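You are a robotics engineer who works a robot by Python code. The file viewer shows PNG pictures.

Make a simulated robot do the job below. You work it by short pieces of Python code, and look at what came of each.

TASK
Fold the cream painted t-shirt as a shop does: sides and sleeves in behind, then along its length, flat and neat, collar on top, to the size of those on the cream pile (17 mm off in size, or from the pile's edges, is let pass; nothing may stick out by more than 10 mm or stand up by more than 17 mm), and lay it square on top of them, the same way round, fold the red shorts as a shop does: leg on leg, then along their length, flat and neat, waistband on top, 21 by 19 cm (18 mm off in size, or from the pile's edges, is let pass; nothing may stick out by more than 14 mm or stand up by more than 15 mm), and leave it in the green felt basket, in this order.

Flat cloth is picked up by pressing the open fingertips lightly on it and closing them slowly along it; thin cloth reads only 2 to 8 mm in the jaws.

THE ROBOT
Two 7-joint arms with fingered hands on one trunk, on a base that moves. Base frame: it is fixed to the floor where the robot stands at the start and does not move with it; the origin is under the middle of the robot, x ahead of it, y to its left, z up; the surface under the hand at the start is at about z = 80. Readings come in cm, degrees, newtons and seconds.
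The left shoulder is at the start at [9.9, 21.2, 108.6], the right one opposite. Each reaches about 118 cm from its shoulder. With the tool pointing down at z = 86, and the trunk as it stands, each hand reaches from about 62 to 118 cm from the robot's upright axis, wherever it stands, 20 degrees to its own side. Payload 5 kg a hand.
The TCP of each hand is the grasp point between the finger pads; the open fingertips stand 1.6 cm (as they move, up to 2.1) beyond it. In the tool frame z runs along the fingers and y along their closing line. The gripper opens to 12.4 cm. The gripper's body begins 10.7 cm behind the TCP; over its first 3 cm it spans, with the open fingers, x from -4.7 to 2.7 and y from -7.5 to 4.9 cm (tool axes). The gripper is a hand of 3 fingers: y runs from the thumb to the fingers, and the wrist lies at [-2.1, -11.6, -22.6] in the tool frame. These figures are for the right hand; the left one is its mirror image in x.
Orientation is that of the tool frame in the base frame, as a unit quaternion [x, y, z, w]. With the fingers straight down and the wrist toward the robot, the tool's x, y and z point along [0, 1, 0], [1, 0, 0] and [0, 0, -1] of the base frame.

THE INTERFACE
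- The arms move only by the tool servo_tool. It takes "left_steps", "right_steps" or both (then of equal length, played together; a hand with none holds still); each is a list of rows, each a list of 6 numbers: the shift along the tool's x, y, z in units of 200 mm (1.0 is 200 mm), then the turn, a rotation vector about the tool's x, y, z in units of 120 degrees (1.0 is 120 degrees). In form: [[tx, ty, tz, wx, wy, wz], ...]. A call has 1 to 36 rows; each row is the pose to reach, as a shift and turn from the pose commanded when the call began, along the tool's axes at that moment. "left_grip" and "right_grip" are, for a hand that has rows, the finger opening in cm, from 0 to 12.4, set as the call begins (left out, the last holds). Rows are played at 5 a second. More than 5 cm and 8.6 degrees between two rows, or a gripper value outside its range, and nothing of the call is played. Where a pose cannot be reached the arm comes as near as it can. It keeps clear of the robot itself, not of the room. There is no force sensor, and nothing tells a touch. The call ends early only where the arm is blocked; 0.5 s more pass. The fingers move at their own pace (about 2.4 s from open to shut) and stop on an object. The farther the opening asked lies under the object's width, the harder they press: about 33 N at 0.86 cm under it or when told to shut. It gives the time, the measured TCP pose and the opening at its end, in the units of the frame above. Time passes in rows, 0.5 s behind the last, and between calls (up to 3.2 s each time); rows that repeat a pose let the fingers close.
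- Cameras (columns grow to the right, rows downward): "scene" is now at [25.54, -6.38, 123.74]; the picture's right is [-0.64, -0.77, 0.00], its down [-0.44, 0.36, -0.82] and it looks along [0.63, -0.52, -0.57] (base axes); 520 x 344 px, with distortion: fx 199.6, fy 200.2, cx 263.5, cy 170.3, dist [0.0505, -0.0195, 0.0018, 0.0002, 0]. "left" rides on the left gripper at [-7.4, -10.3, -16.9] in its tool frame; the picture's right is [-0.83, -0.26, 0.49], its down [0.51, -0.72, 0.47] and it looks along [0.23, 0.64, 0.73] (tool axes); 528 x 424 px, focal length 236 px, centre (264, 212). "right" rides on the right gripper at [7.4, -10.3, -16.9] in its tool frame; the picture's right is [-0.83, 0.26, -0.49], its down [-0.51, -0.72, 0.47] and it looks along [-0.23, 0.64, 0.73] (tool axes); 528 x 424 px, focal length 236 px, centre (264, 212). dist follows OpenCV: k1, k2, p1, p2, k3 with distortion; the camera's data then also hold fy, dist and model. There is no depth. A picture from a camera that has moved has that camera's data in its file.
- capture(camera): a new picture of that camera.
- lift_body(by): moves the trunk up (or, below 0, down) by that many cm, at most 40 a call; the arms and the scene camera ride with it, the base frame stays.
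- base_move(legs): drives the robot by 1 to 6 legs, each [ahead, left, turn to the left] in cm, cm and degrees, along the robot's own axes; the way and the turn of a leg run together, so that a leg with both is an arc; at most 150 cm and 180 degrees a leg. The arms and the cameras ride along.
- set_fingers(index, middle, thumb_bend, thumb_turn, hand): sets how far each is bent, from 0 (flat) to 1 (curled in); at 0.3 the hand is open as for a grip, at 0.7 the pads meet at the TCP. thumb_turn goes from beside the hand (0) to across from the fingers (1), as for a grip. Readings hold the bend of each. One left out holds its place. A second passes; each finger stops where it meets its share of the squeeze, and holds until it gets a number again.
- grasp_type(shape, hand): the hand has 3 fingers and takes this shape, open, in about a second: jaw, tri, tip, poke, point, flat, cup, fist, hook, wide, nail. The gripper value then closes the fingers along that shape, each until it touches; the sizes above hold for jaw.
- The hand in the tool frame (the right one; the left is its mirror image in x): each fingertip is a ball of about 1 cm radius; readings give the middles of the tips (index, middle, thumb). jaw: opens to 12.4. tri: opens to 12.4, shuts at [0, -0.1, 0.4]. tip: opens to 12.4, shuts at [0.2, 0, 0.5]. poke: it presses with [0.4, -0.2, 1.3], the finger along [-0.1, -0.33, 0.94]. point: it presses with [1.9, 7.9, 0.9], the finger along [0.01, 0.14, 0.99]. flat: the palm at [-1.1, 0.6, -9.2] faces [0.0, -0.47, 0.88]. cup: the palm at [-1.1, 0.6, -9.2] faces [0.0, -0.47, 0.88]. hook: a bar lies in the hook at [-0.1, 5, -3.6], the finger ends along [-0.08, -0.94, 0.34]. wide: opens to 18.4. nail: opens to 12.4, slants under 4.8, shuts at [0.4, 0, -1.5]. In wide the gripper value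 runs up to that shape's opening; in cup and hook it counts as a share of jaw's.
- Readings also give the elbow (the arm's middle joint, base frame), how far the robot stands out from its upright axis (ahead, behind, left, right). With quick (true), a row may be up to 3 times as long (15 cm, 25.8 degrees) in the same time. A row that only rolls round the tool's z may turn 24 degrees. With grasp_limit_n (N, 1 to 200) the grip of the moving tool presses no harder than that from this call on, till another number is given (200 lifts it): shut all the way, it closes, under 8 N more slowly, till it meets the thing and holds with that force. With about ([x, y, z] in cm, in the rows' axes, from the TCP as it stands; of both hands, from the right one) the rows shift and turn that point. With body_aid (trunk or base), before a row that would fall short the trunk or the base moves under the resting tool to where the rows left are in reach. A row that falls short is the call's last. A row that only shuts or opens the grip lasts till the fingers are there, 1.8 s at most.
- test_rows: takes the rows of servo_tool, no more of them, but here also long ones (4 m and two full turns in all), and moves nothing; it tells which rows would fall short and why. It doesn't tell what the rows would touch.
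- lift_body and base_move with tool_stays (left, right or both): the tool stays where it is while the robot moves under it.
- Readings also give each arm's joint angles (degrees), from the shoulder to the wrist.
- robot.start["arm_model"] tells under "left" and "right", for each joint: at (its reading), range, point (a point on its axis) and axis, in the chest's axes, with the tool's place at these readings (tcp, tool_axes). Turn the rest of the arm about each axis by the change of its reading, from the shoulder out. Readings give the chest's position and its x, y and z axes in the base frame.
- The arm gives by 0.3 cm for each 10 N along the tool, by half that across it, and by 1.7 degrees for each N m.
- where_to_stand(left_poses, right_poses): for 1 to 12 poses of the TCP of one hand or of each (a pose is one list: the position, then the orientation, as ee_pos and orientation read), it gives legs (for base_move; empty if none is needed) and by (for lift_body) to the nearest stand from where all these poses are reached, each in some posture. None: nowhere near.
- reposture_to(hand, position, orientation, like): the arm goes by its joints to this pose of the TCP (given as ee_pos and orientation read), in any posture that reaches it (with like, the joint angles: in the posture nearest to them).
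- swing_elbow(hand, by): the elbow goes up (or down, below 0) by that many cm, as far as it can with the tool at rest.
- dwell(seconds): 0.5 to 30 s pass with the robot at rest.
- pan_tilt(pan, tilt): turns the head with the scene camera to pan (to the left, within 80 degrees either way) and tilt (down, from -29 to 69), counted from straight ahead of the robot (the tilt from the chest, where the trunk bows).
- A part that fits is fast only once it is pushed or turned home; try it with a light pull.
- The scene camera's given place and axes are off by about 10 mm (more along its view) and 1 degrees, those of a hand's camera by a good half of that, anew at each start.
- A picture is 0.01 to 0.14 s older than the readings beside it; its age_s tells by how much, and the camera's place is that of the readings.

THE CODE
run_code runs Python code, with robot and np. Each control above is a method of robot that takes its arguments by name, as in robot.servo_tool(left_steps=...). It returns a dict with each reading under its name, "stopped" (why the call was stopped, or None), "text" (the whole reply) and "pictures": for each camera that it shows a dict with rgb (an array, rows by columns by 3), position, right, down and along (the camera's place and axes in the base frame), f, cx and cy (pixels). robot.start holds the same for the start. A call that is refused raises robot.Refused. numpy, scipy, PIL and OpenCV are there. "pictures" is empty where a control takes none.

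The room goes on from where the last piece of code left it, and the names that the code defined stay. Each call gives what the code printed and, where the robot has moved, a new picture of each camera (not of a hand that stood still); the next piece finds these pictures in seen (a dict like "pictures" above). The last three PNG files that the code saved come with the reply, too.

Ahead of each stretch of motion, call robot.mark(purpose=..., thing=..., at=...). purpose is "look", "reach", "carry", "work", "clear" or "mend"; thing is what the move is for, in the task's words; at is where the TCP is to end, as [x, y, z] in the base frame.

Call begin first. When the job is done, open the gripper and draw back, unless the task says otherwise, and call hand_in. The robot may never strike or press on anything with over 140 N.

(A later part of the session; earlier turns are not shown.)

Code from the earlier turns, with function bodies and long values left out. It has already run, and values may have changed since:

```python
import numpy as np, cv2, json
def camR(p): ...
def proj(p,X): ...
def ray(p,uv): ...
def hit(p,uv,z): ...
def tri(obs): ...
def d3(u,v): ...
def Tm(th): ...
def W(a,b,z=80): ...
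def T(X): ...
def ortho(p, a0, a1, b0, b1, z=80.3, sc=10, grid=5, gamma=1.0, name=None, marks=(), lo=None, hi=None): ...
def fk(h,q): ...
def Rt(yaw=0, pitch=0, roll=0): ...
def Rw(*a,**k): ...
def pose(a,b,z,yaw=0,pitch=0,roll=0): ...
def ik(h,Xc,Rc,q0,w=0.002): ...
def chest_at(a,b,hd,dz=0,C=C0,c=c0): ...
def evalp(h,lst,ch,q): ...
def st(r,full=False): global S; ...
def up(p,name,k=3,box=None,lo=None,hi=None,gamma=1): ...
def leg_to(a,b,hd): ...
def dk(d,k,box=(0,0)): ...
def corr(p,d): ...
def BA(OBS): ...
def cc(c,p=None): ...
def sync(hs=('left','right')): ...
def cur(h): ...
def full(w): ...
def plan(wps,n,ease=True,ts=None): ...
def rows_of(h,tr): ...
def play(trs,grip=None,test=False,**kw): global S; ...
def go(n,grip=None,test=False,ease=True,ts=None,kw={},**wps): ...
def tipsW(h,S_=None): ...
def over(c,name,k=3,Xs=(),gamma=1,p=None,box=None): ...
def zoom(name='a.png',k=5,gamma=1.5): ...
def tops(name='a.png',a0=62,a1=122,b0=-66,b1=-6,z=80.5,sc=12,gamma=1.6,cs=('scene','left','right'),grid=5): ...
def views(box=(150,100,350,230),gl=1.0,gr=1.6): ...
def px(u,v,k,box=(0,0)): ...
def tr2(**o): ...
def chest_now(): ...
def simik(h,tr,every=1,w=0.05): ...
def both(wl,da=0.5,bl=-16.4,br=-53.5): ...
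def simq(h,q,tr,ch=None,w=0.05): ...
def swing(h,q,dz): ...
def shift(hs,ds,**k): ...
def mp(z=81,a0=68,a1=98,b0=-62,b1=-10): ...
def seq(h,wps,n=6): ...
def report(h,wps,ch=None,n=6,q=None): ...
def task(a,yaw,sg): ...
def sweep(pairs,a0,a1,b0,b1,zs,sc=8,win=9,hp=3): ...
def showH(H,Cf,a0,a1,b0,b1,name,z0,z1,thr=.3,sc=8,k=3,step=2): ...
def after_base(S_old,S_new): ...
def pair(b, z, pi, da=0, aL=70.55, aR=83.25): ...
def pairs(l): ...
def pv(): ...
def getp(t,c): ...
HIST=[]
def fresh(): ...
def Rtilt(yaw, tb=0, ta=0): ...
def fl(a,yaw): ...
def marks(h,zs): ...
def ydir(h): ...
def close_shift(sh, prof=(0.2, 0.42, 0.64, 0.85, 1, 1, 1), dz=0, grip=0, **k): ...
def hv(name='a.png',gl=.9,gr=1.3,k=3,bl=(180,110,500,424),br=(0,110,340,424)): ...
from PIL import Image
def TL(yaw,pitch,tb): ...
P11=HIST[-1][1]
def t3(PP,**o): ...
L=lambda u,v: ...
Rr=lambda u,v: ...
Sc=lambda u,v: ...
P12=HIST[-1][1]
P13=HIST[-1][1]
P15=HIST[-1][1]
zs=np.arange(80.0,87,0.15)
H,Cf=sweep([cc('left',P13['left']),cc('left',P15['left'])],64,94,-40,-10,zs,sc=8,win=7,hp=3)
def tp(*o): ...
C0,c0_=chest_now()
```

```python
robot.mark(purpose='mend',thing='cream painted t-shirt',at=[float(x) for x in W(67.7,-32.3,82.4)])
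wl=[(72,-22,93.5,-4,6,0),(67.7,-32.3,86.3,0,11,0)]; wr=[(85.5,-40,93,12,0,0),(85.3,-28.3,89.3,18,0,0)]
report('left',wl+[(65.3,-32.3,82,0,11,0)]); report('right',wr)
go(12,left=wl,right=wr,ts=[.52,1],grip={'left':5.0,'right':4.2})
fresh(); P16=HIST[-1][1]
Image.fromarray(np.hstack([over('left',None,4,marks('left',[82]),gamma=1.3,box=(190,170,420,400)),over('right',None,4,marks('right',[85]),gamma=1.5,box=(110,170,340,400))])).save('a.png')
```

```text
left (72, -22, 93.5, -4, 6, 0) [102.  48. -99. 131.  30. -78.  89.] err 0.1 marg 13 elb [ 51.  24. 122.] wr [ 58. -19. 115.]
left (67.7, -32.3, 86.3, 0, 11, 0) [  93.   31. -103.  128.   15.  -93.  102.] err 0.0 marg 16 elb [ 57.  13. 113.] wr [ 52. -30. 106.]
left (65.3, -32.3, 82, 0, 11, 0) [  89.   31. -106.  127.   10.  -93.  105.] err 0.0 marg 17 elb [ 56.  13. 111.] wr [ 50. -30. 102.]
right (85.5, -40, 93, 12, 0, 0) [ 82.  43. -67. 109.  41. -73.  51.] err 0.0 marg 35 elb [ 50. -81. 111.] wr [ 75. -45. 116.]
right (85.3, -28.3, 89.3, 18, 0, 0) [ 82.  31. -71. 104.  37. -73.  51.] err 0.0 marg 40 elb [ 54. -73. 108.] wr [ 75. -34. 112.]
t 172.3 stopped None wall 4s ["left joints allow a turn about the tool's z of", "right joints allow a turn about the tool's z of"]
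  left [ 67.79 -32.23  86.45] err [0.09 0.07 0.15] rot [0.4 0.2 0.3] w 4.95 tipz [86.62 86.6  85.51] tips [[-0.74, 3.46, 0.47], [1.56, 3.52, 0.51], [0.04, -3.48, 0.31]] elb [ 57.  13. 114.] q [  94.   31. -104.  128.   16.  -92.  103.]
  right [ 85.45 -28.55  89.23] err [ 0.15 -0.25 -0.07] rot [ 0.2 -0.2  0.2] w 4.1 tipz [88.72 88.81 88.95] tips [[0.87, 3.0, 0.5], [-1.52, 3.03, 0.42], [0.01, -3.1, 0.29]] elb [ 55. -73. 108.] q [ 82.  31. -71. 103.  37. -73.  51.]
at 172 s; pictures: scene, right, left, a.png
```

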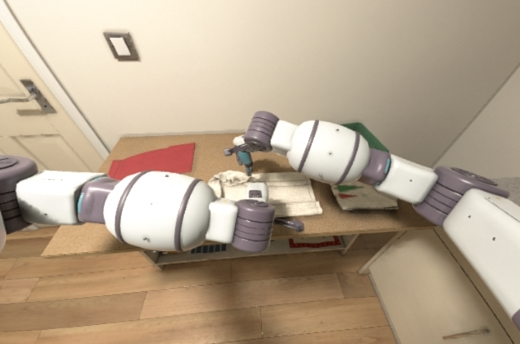

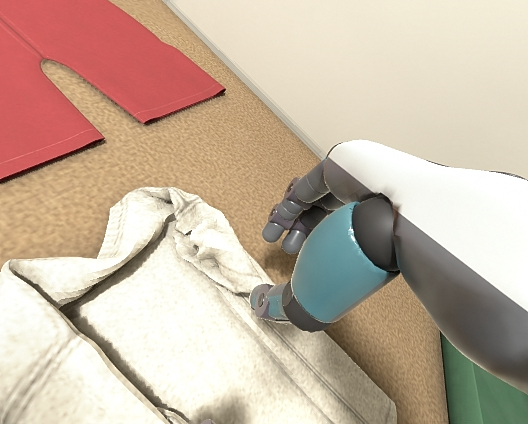

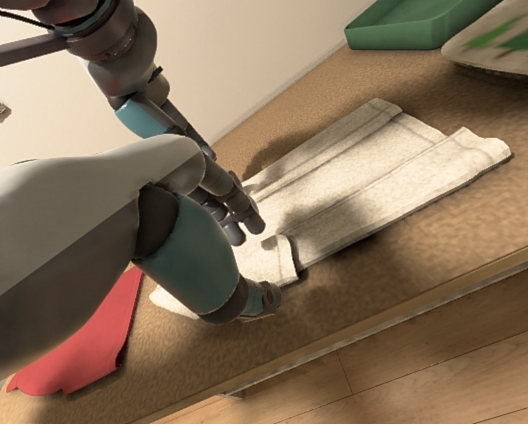

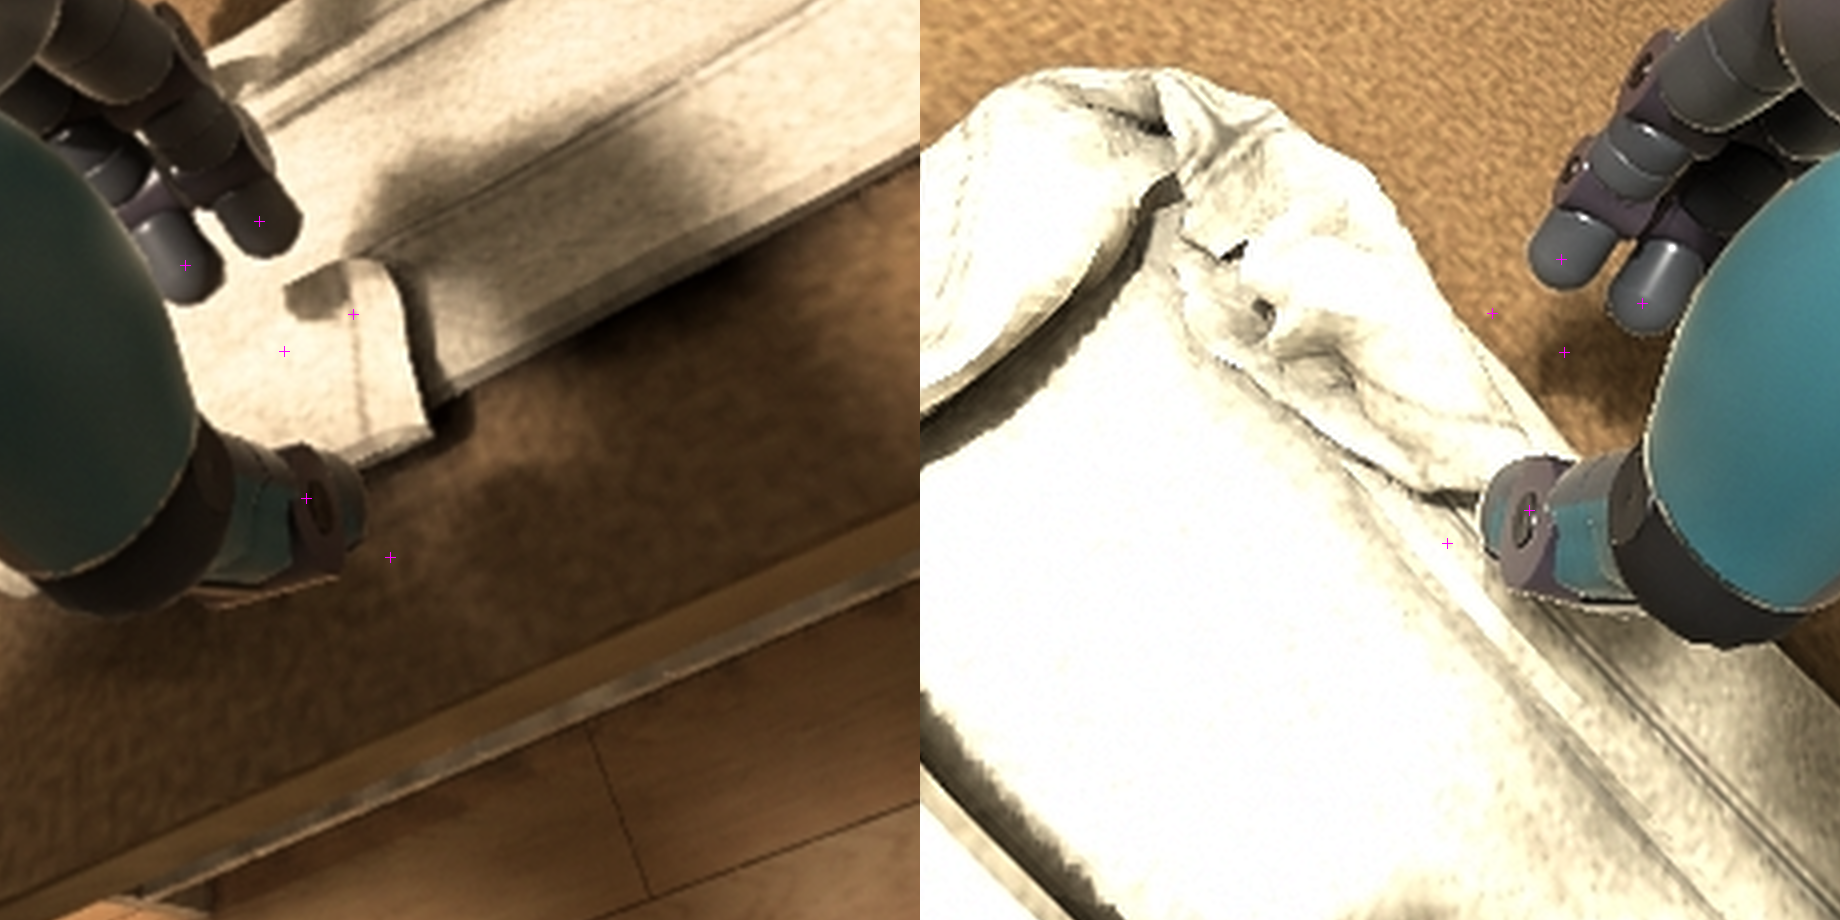

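```python
go(5,left=[(67.7,-32.5,82.3,0,11,0)],right=[(85.2,-28.6,85.0,18,0,0)])
pr=(.17,.36,.55,.74,.9,1,1,1)
shift(('left','right'),{'left':[(-2.4*f,0,-0.42*f) for f in pr],'right':[(0,0,0)]*len(pr)},grip=0)
fresh(); P17=HIST[-1][1]
Image.fromarray(np.hstack([over('left',None,4,gamma=1.2,box=(190,170,420,400)),over('right',None,4,gamma=1.8,box=(110,170,340,400))])).save('a.png')
```

```text
t 173.8 stopped None wall 11s ["left joints allow a turn about the tool's z of", "right joints allow a turn about the tool's z of"]
  left [ 67.64 -32.27  82.34] err [-0.06  0.23  0.04] rot [0.4 0.2 0.3] w 4.95 tipz [82.51 82.49 81.4 ] tips [[-0.74, 3.46, 0.47], [1.56, 3.52, 0.51], [0.04, -3.48, 0.31]] elb [ 57.  13. 112.] q [  92.   30. -107.  125.   12.  -90.  104.]
  right [ 85.35 -28.49  85.06] err [0.15 0.11 0.06] rot [ 0.2 -0.2  0.2] w 4.1 tipz [84.55 84.64 84.78] tips [[0.87, 3.0, 0.5], [-1.52, 3.03, 0.42], [0.01, -3.1, 0.29]] elb [ 53. -73. 106.] q [ 79.  31. -72. 101.  34. -70.  51.]
t 175.9 stopped None wall 48s ["left joints allow a turn about the tool's z of", "right joints allow a turn about the tool's z of"]
  left [ 65.19 -32.34  82.04] err [-0.11  0.16  0.16] rot [0.4 0.2 0.3] w 0.02 tipz [81.49 81.72 81.38] tips [[-0.81, 0.57, 0.66], [1.61, 0.58, 0.44], [-0.04, -1.37, 0.42]] elb [ 56.  13. 112.] q [  91.   30. -108.  127.   11.  -93.  106.]
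  right [ 85.35 -28.49  85.08] err [0.15 0.11 0.08] rot [ 0.2 -0.2  0.2] w 0.01 tipz [84.51 84.59 84.63] tips [[0.95, 0.64, 0.57], [-1.64, 0.46, 0.49], [-0.01, -1.25, 0.45]] elb [ 53. -73. 106.] q [ 79.  31. -72. 102.  34. -70.  51.]
at 176 s; pictures: scene, right, left, a.png
```

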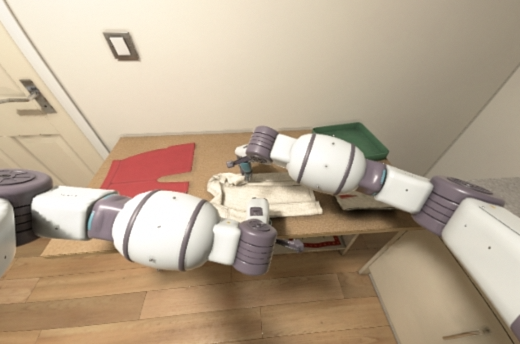

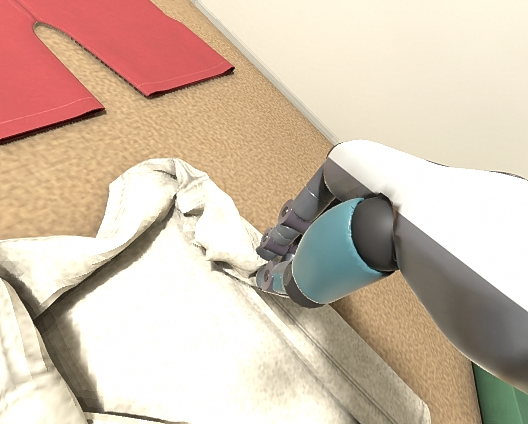

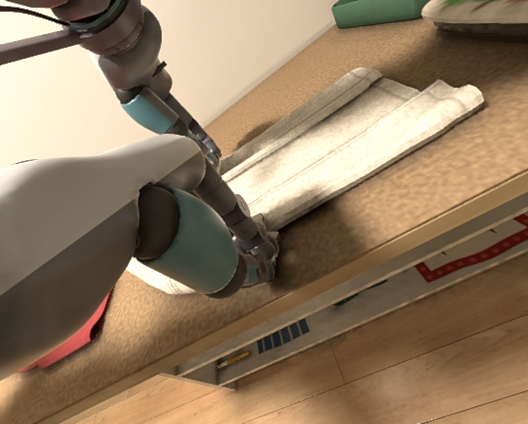

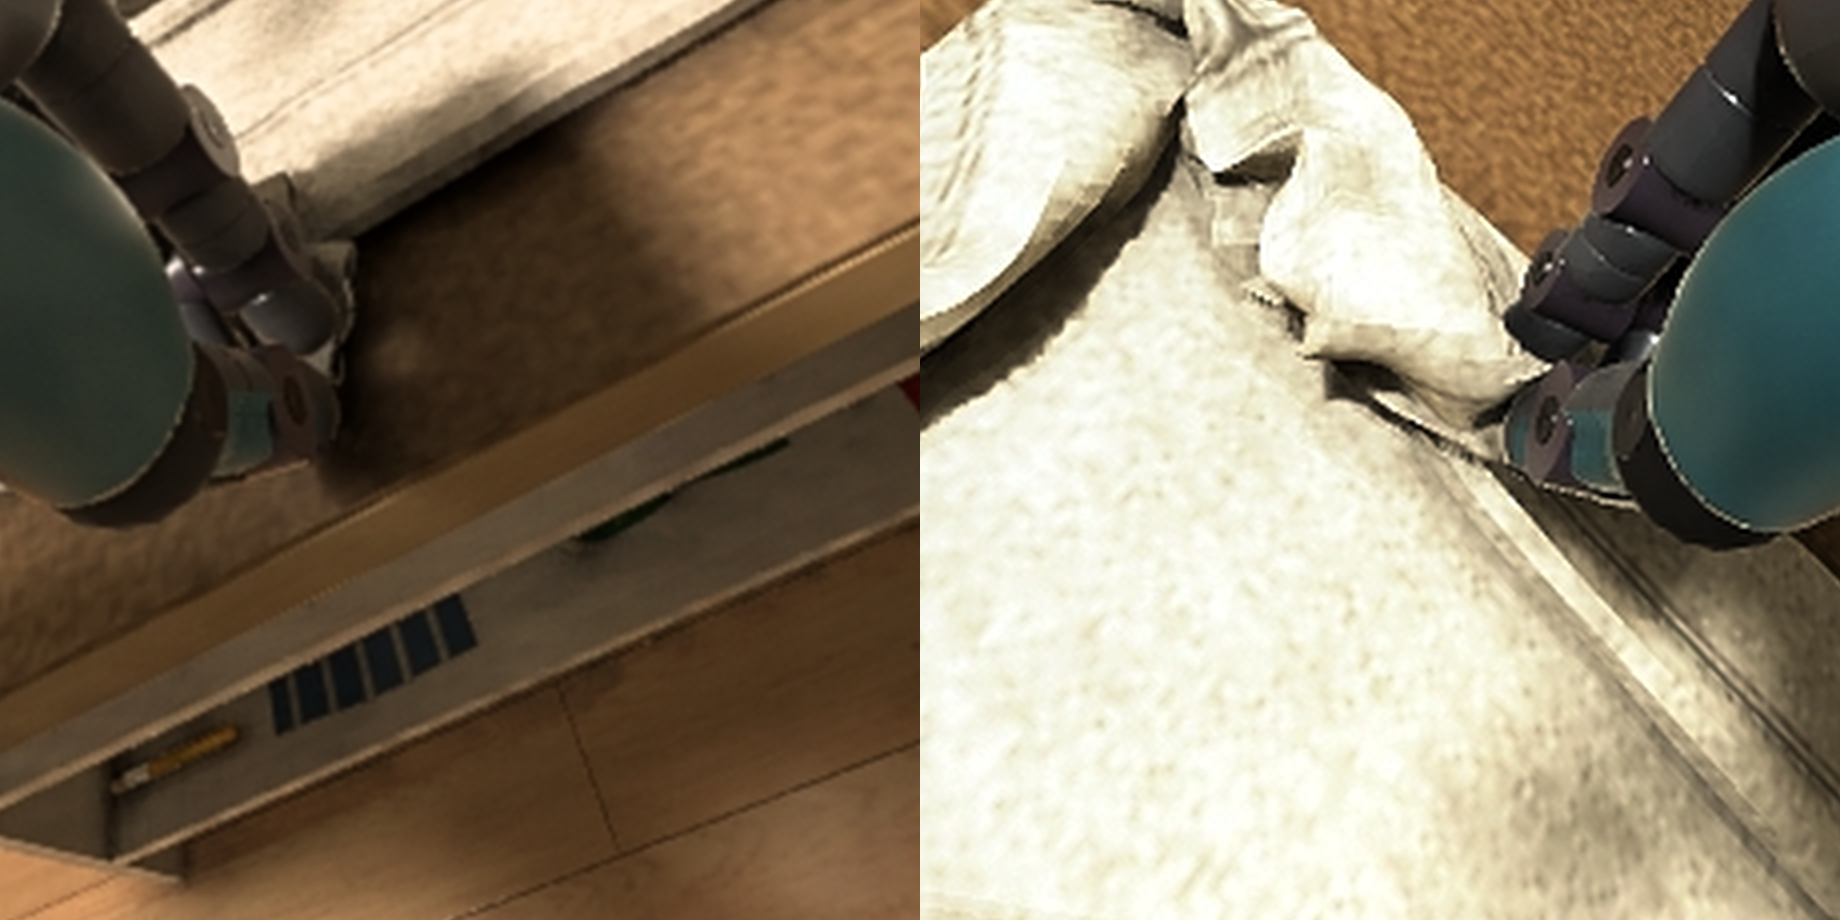

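```python
robot.mark(purpose='mend',thing='cream painted t-shirt',at=[float(x) for x in W(100,-21.5,87)])
wl=[(63.5,-30,85,-8,8,0),(60,-25,86.5,-28,1,0),(57.5,-21.5,87,-48,-6,0)]; wr=[(89,-27,87,25,0,0),(95,-24,87.5,42,0,0),(100.5,-21.5,87,58,0,0)]
report('left',wl); report('right',wr)
go(14,left=wl,right=wr,ts=[.3,.65,1])
fresh(); P18=HIST[-1][1]
Image.fromarray(np.hstack([over('left',None,2,gamma=1.4,box=(60,0,528,424)),over('right',None,2,gamma=1.8,box=(0,0,500,424))])).save('a.png')
ortho(cc('scene'),50,112,-62,-4,z=81.3,sc=18,grid=2,gamma=1.6,name='c.png');
```

```text
left (63.5, -30, 85, -8, 8, 0) [  95.   37. -108.  133.   14.  -86.  100.] err 0.0 marg 11 elb [ 55.  17. 115.] wr [ 49. -26. 106.]
left (60, -25, 86.5, -28, 1, 0) [ 103.   49. -112.  138.   24.  -64.   80.] err 0.1 marg 6 elb [ 50.  25. 121.] wr [ 50. -18. 109.]
left (57.5, -21.5, 87, -48, -6, 0) [ 113.   53. -120.  137.   41.  -49.   54.] err 0.1 marg 7 elb [ 48.  28. 127.] wr [ 53. -13. 111.]
right (89, -27, 87, 25, 0, 0) [ 82.  29. -72.  95.  41. -65.  41.] err 0.0 marg 49 elb [ 55. -71. 108.] wr [ 79. -34. 110.]
right (95, -24, 87.5, 42, 0, 0) [ 87.  23. -72.  80.  57. -56.  13.] err 0.1 marg 46 elb [ 58. -66. 110.] wr [ 88. -33. 110.]
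right (100.5, -21.5, 87, 58, 0, 0) [ 89.  14. -69.  60.  75. -55. -20.] err 0.1 marg 37 elb [ 61. -59. 111.] wr [ 96. -32. 110.]
t 180.7 stopped None wall 136s ["left joints allow a turn about the tool's z of", "right joints allow a turn about the tool's z of"]
  left [ 57.52 -21.34  86.94] err [ 0.02  0.16 -0.06] rot [0.  0.1 0.3] w 0.02 tipz [86.67 86.33 86.91] tips [[-1.23, 0.03, 0.27], [1.73, 0.62, 0.55], [0.17, 0.43, -0.02]] elb [ 48.  28. 127.] q [ 113.   53. -120.  137.   42.  -48.   53.]
  right [100.58 -21.57  86.9 ] err [ 0.08 -0.07 -0.1 ] rot [-0.1 -0.1 -0.1] w 0.01 tipz [86.43 86.54 86.6 ] tips [[0.97, 0.31, 0.47], [-1.49, 0.4, 0.36], [-0.21, -0.89, 0.3]] elb [ 61. -59. 111.] q [ 90.  14. -70.  59.  76. -55. -21.]
at 181 s; pictures: scene, right, left, a.png, c.png
```

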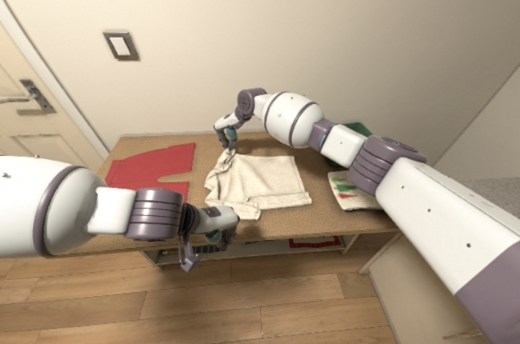

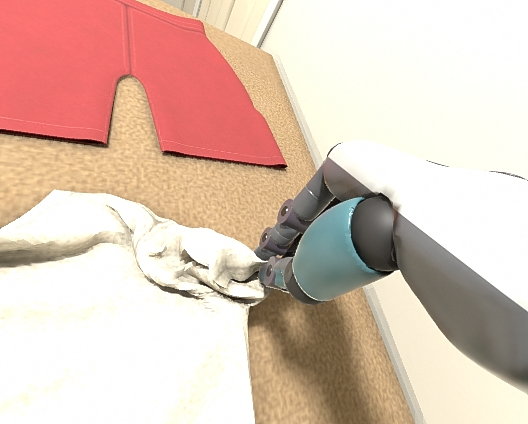

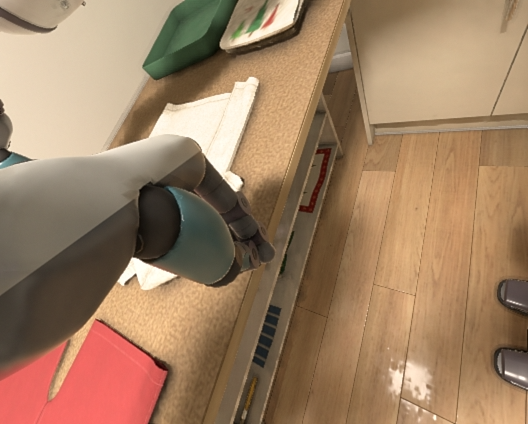

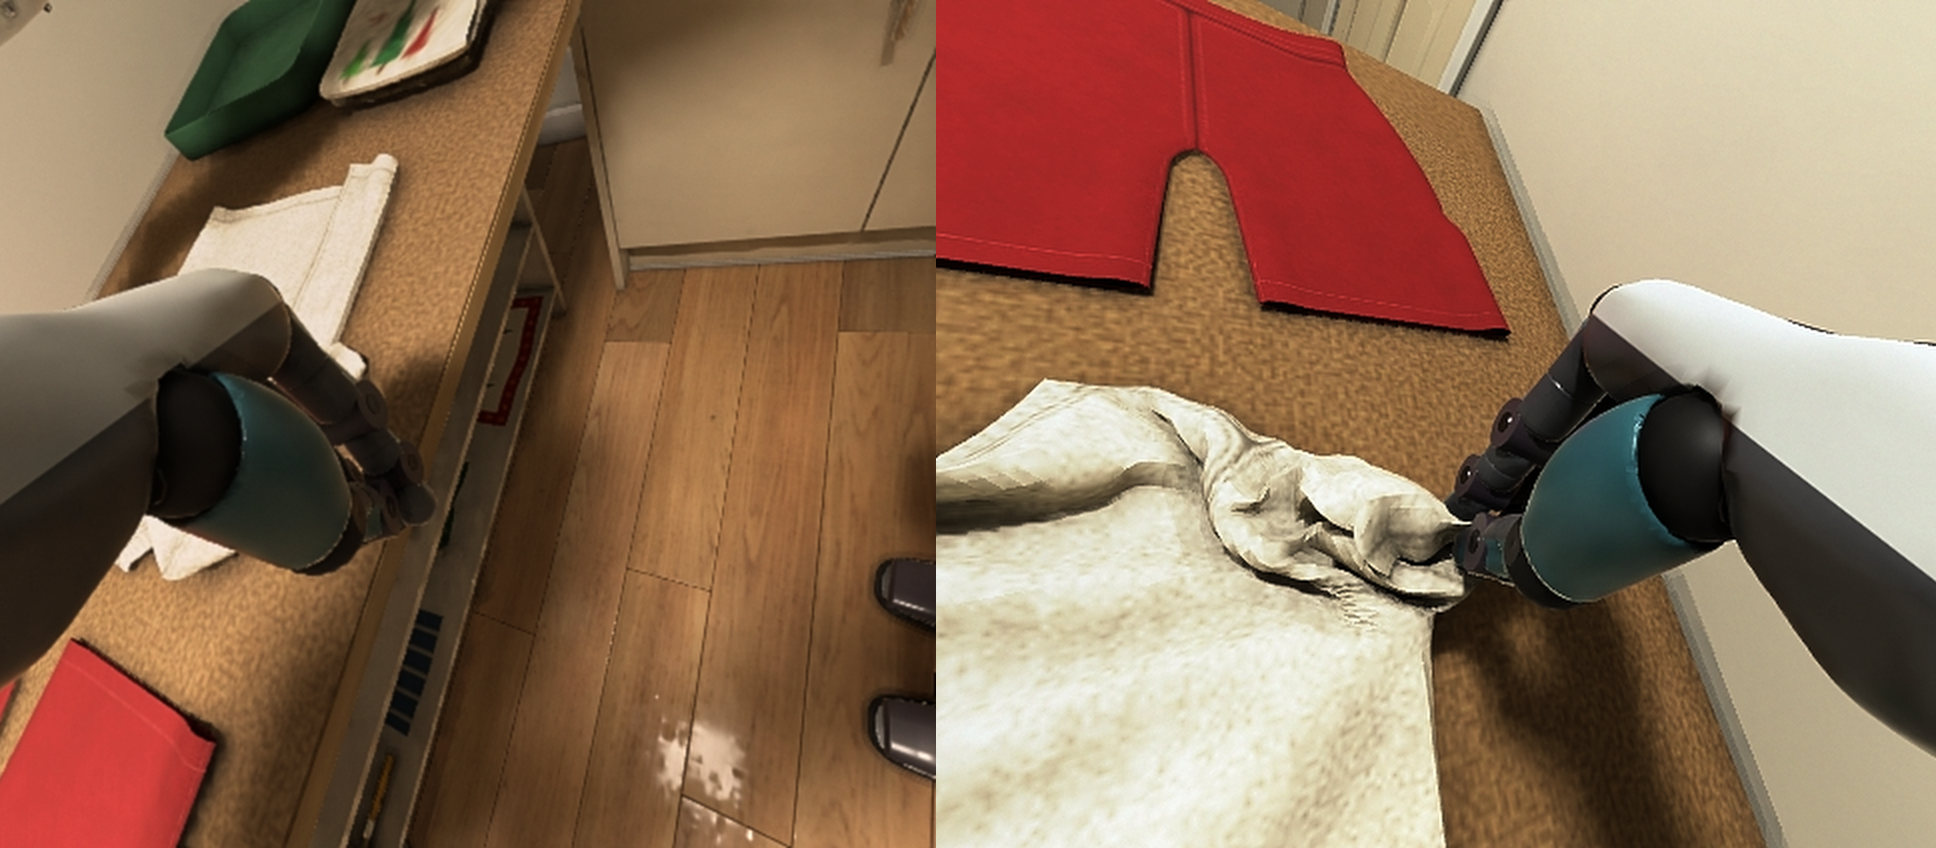

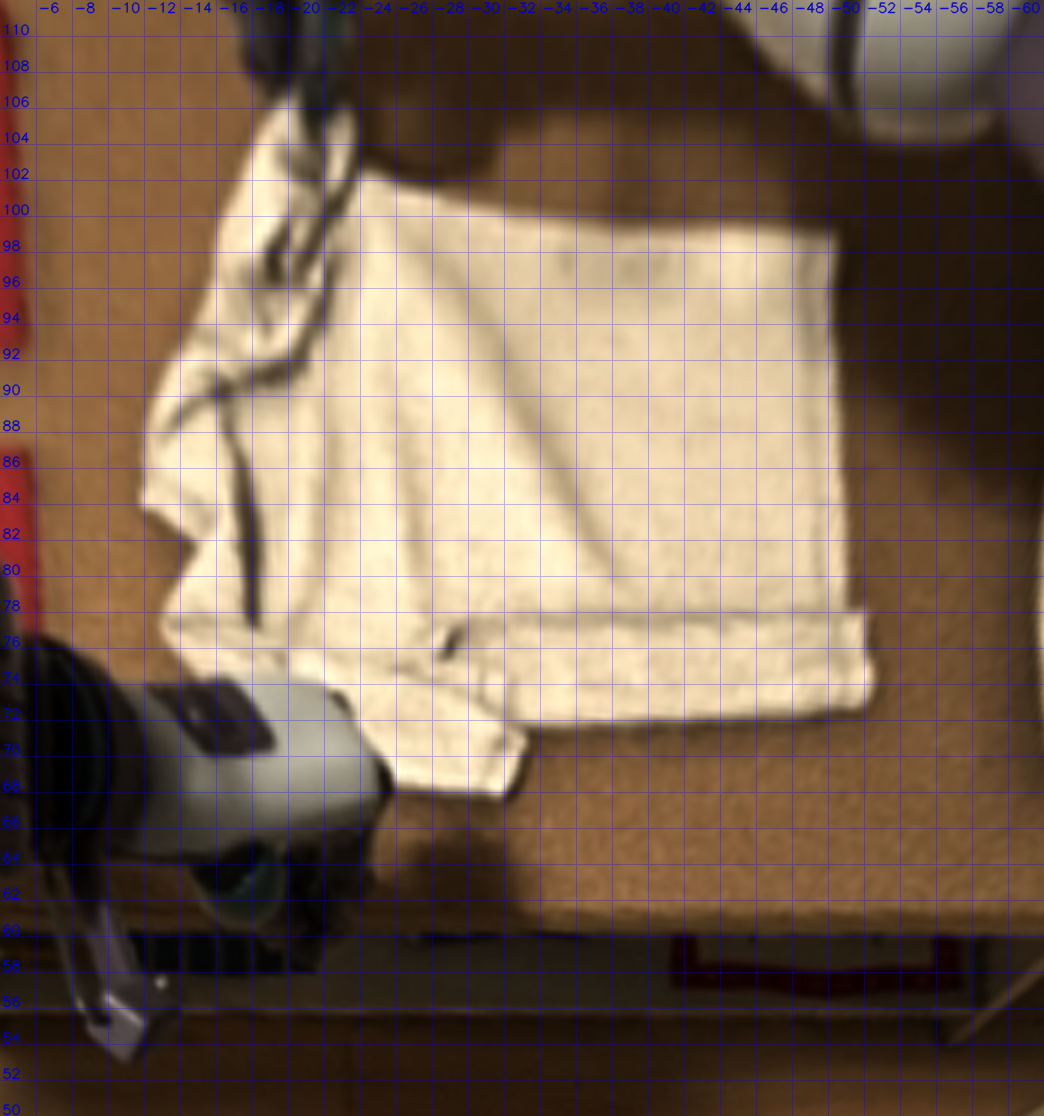

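```python
fresh(); P18=HIST[-1][1]
Image.fromarray(over('right',None,10,gamma=2.5,box=(110,200,300,330))).save('a.png')
up(seen['scene'],'b.png',14,box=(195,140,320,225),gamma=1.8)
Image.fromarray(over('left',None,6,gamma=2.0,box=(100,60,300,300))).save('c.png')
```

```text
at 183 s; pictures: a.png, b.png, c.png
```

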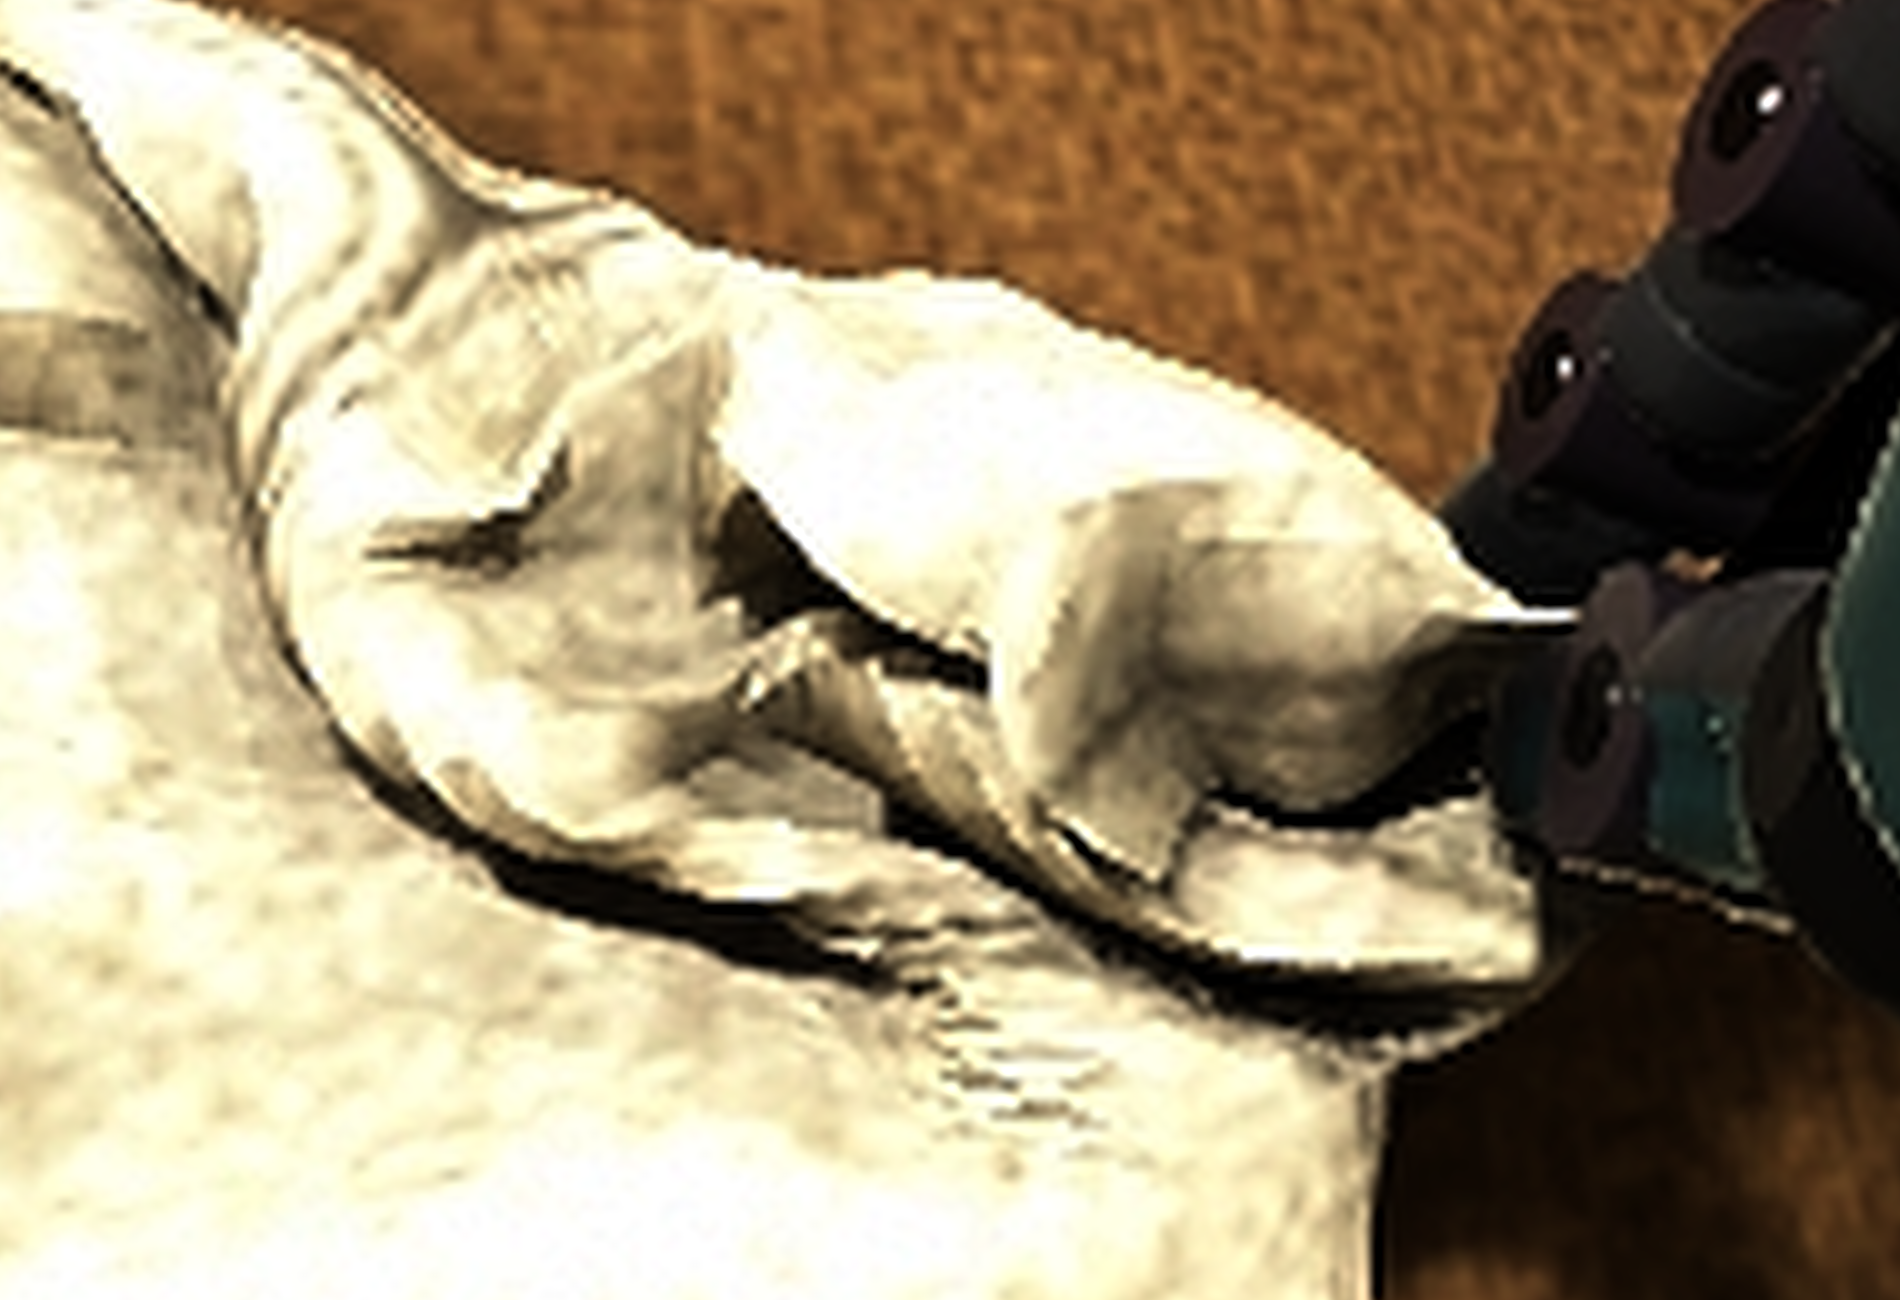

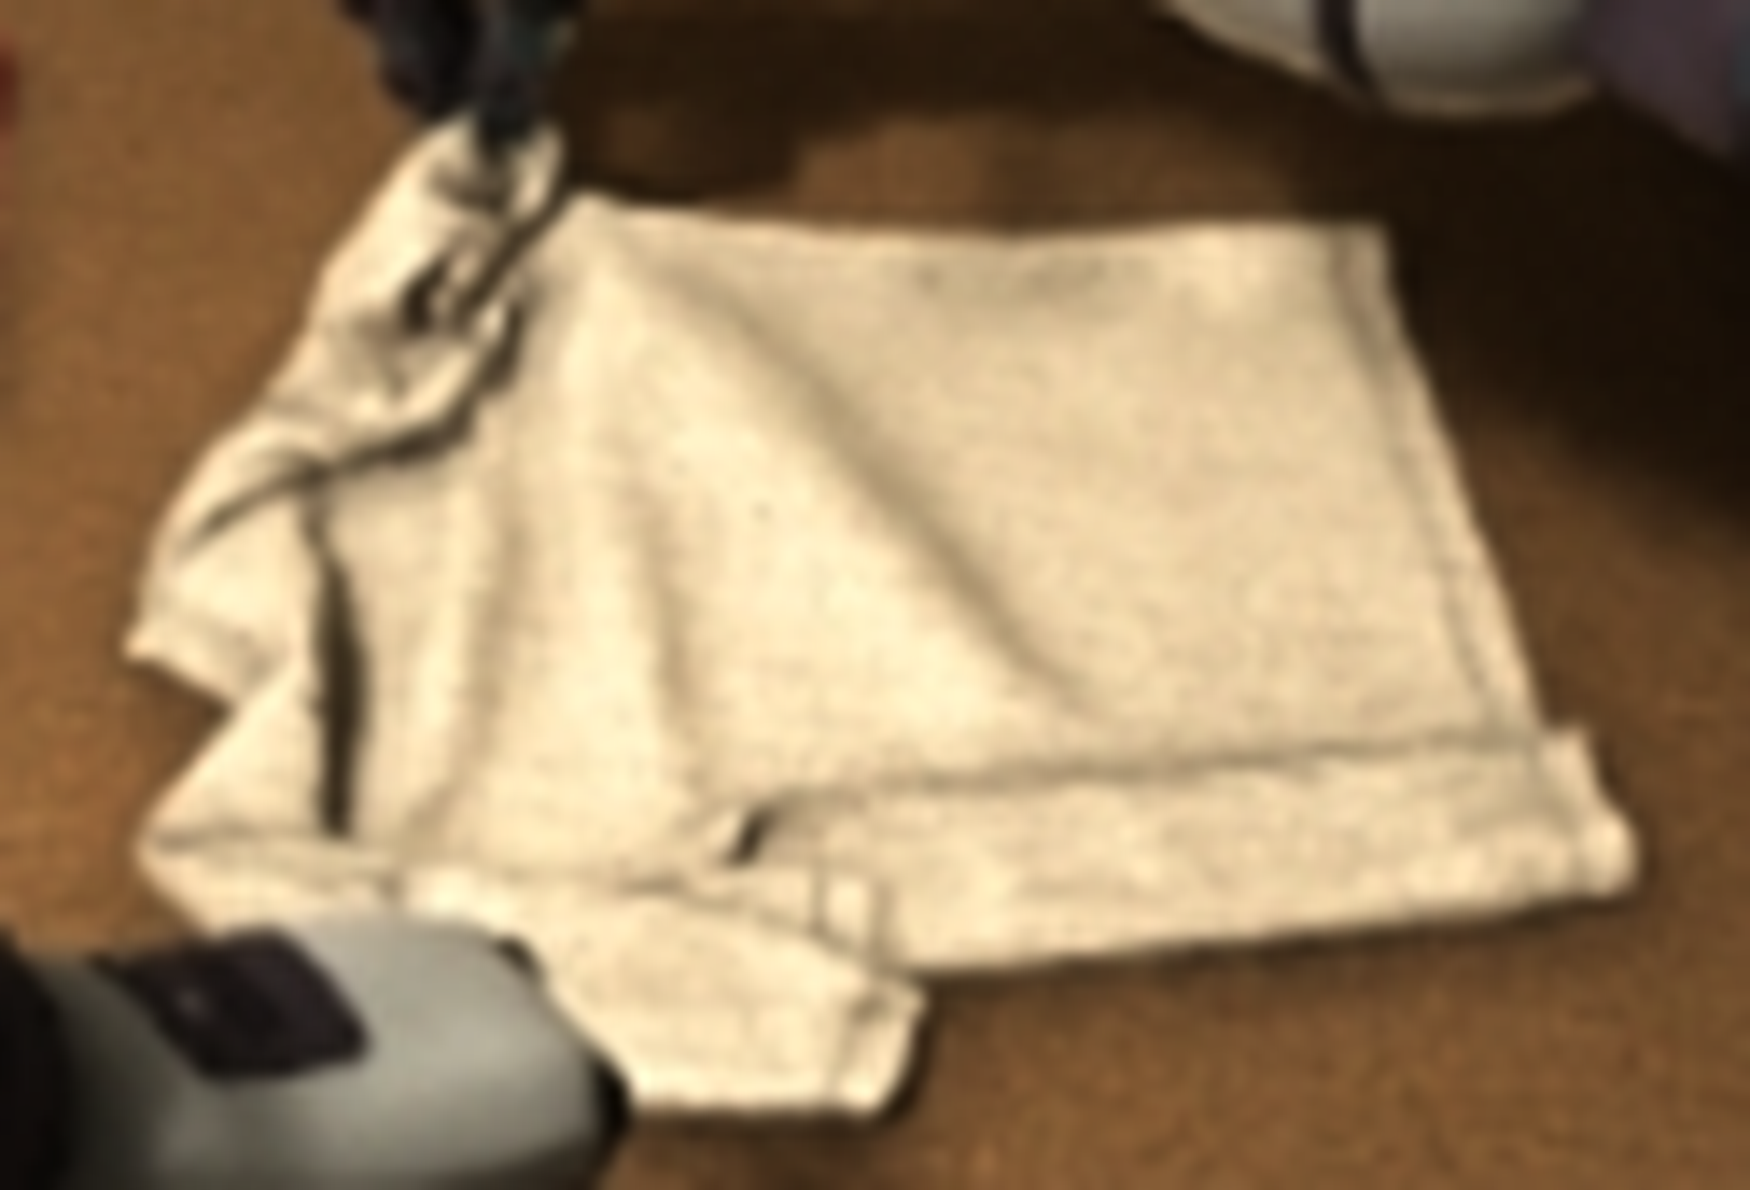

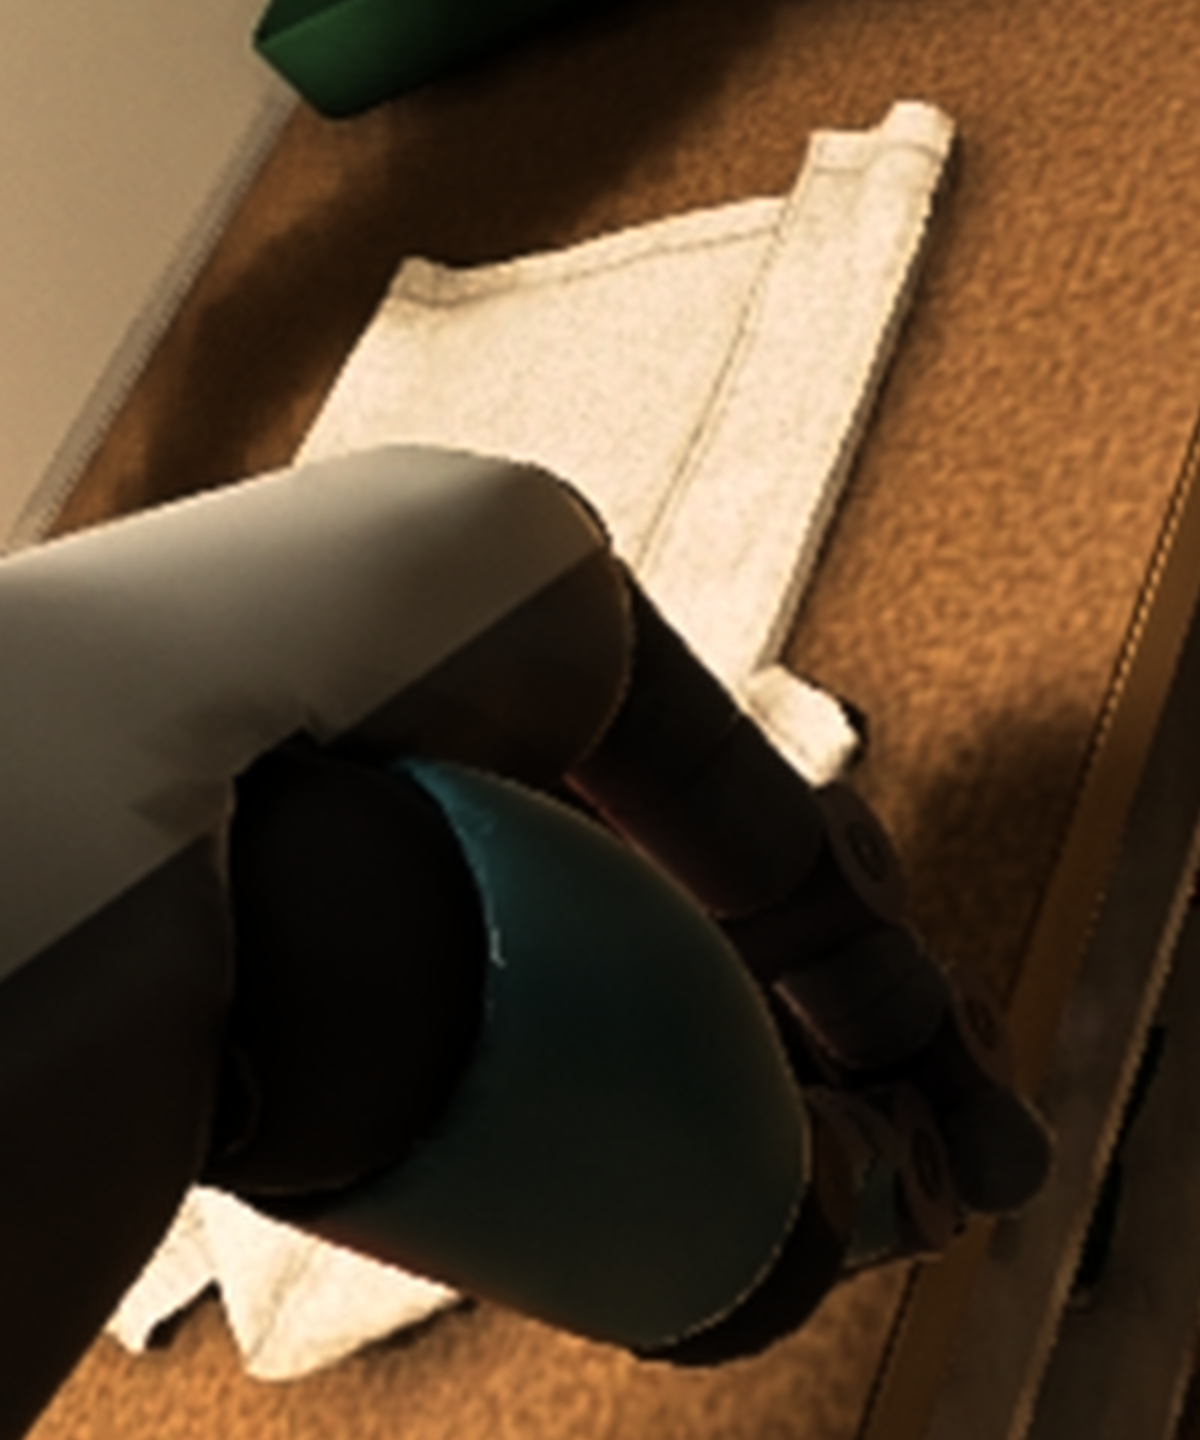

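```python
robot.mark(purpose='mend',thing='cream painted t-shirt',at=[float(x) for x in W(68.3,-30.2,81.6)])
go(10,left=[(63,-26,88,-25,-2,0),(68.2,-30.2,85.3,-5,1,0)],ts=[.5,1],grip=3.8)
fresh(); P19=HIST[-1][1]
Image.fromarray(over('left',None,6,marks('left',[80.5]),gamma=1.2,box=(170,170,420,390))).save('a.png')
ortho(cc('left'),62,82,-42,-22,z=80.9,sc=45,grid=1,gamma=1.2,name='b.png',marks=[T(x) for x in tipsW('left')]);
```

```text
t 185.5 stopped None wall 37s ["left joints allow a turn about the tool's z of"]
  left [ 68.07 -30.04  85.45] err [-0.13  0.16  0.15] rot [ 0.1 -0.   0. ] w 3.62 tipz [84.97 84.99 85.08] tips [[-0.92, 2.77, 0.53], [1.43, 2.84, 0.51], [0.07, -2.87, 0.32]] elb [ 57.  16. 119.] q [ 101.   35. -108.  126.   29.  -80.   98.]
at 186 s; pictures: scene, left, a.png, b.png
```

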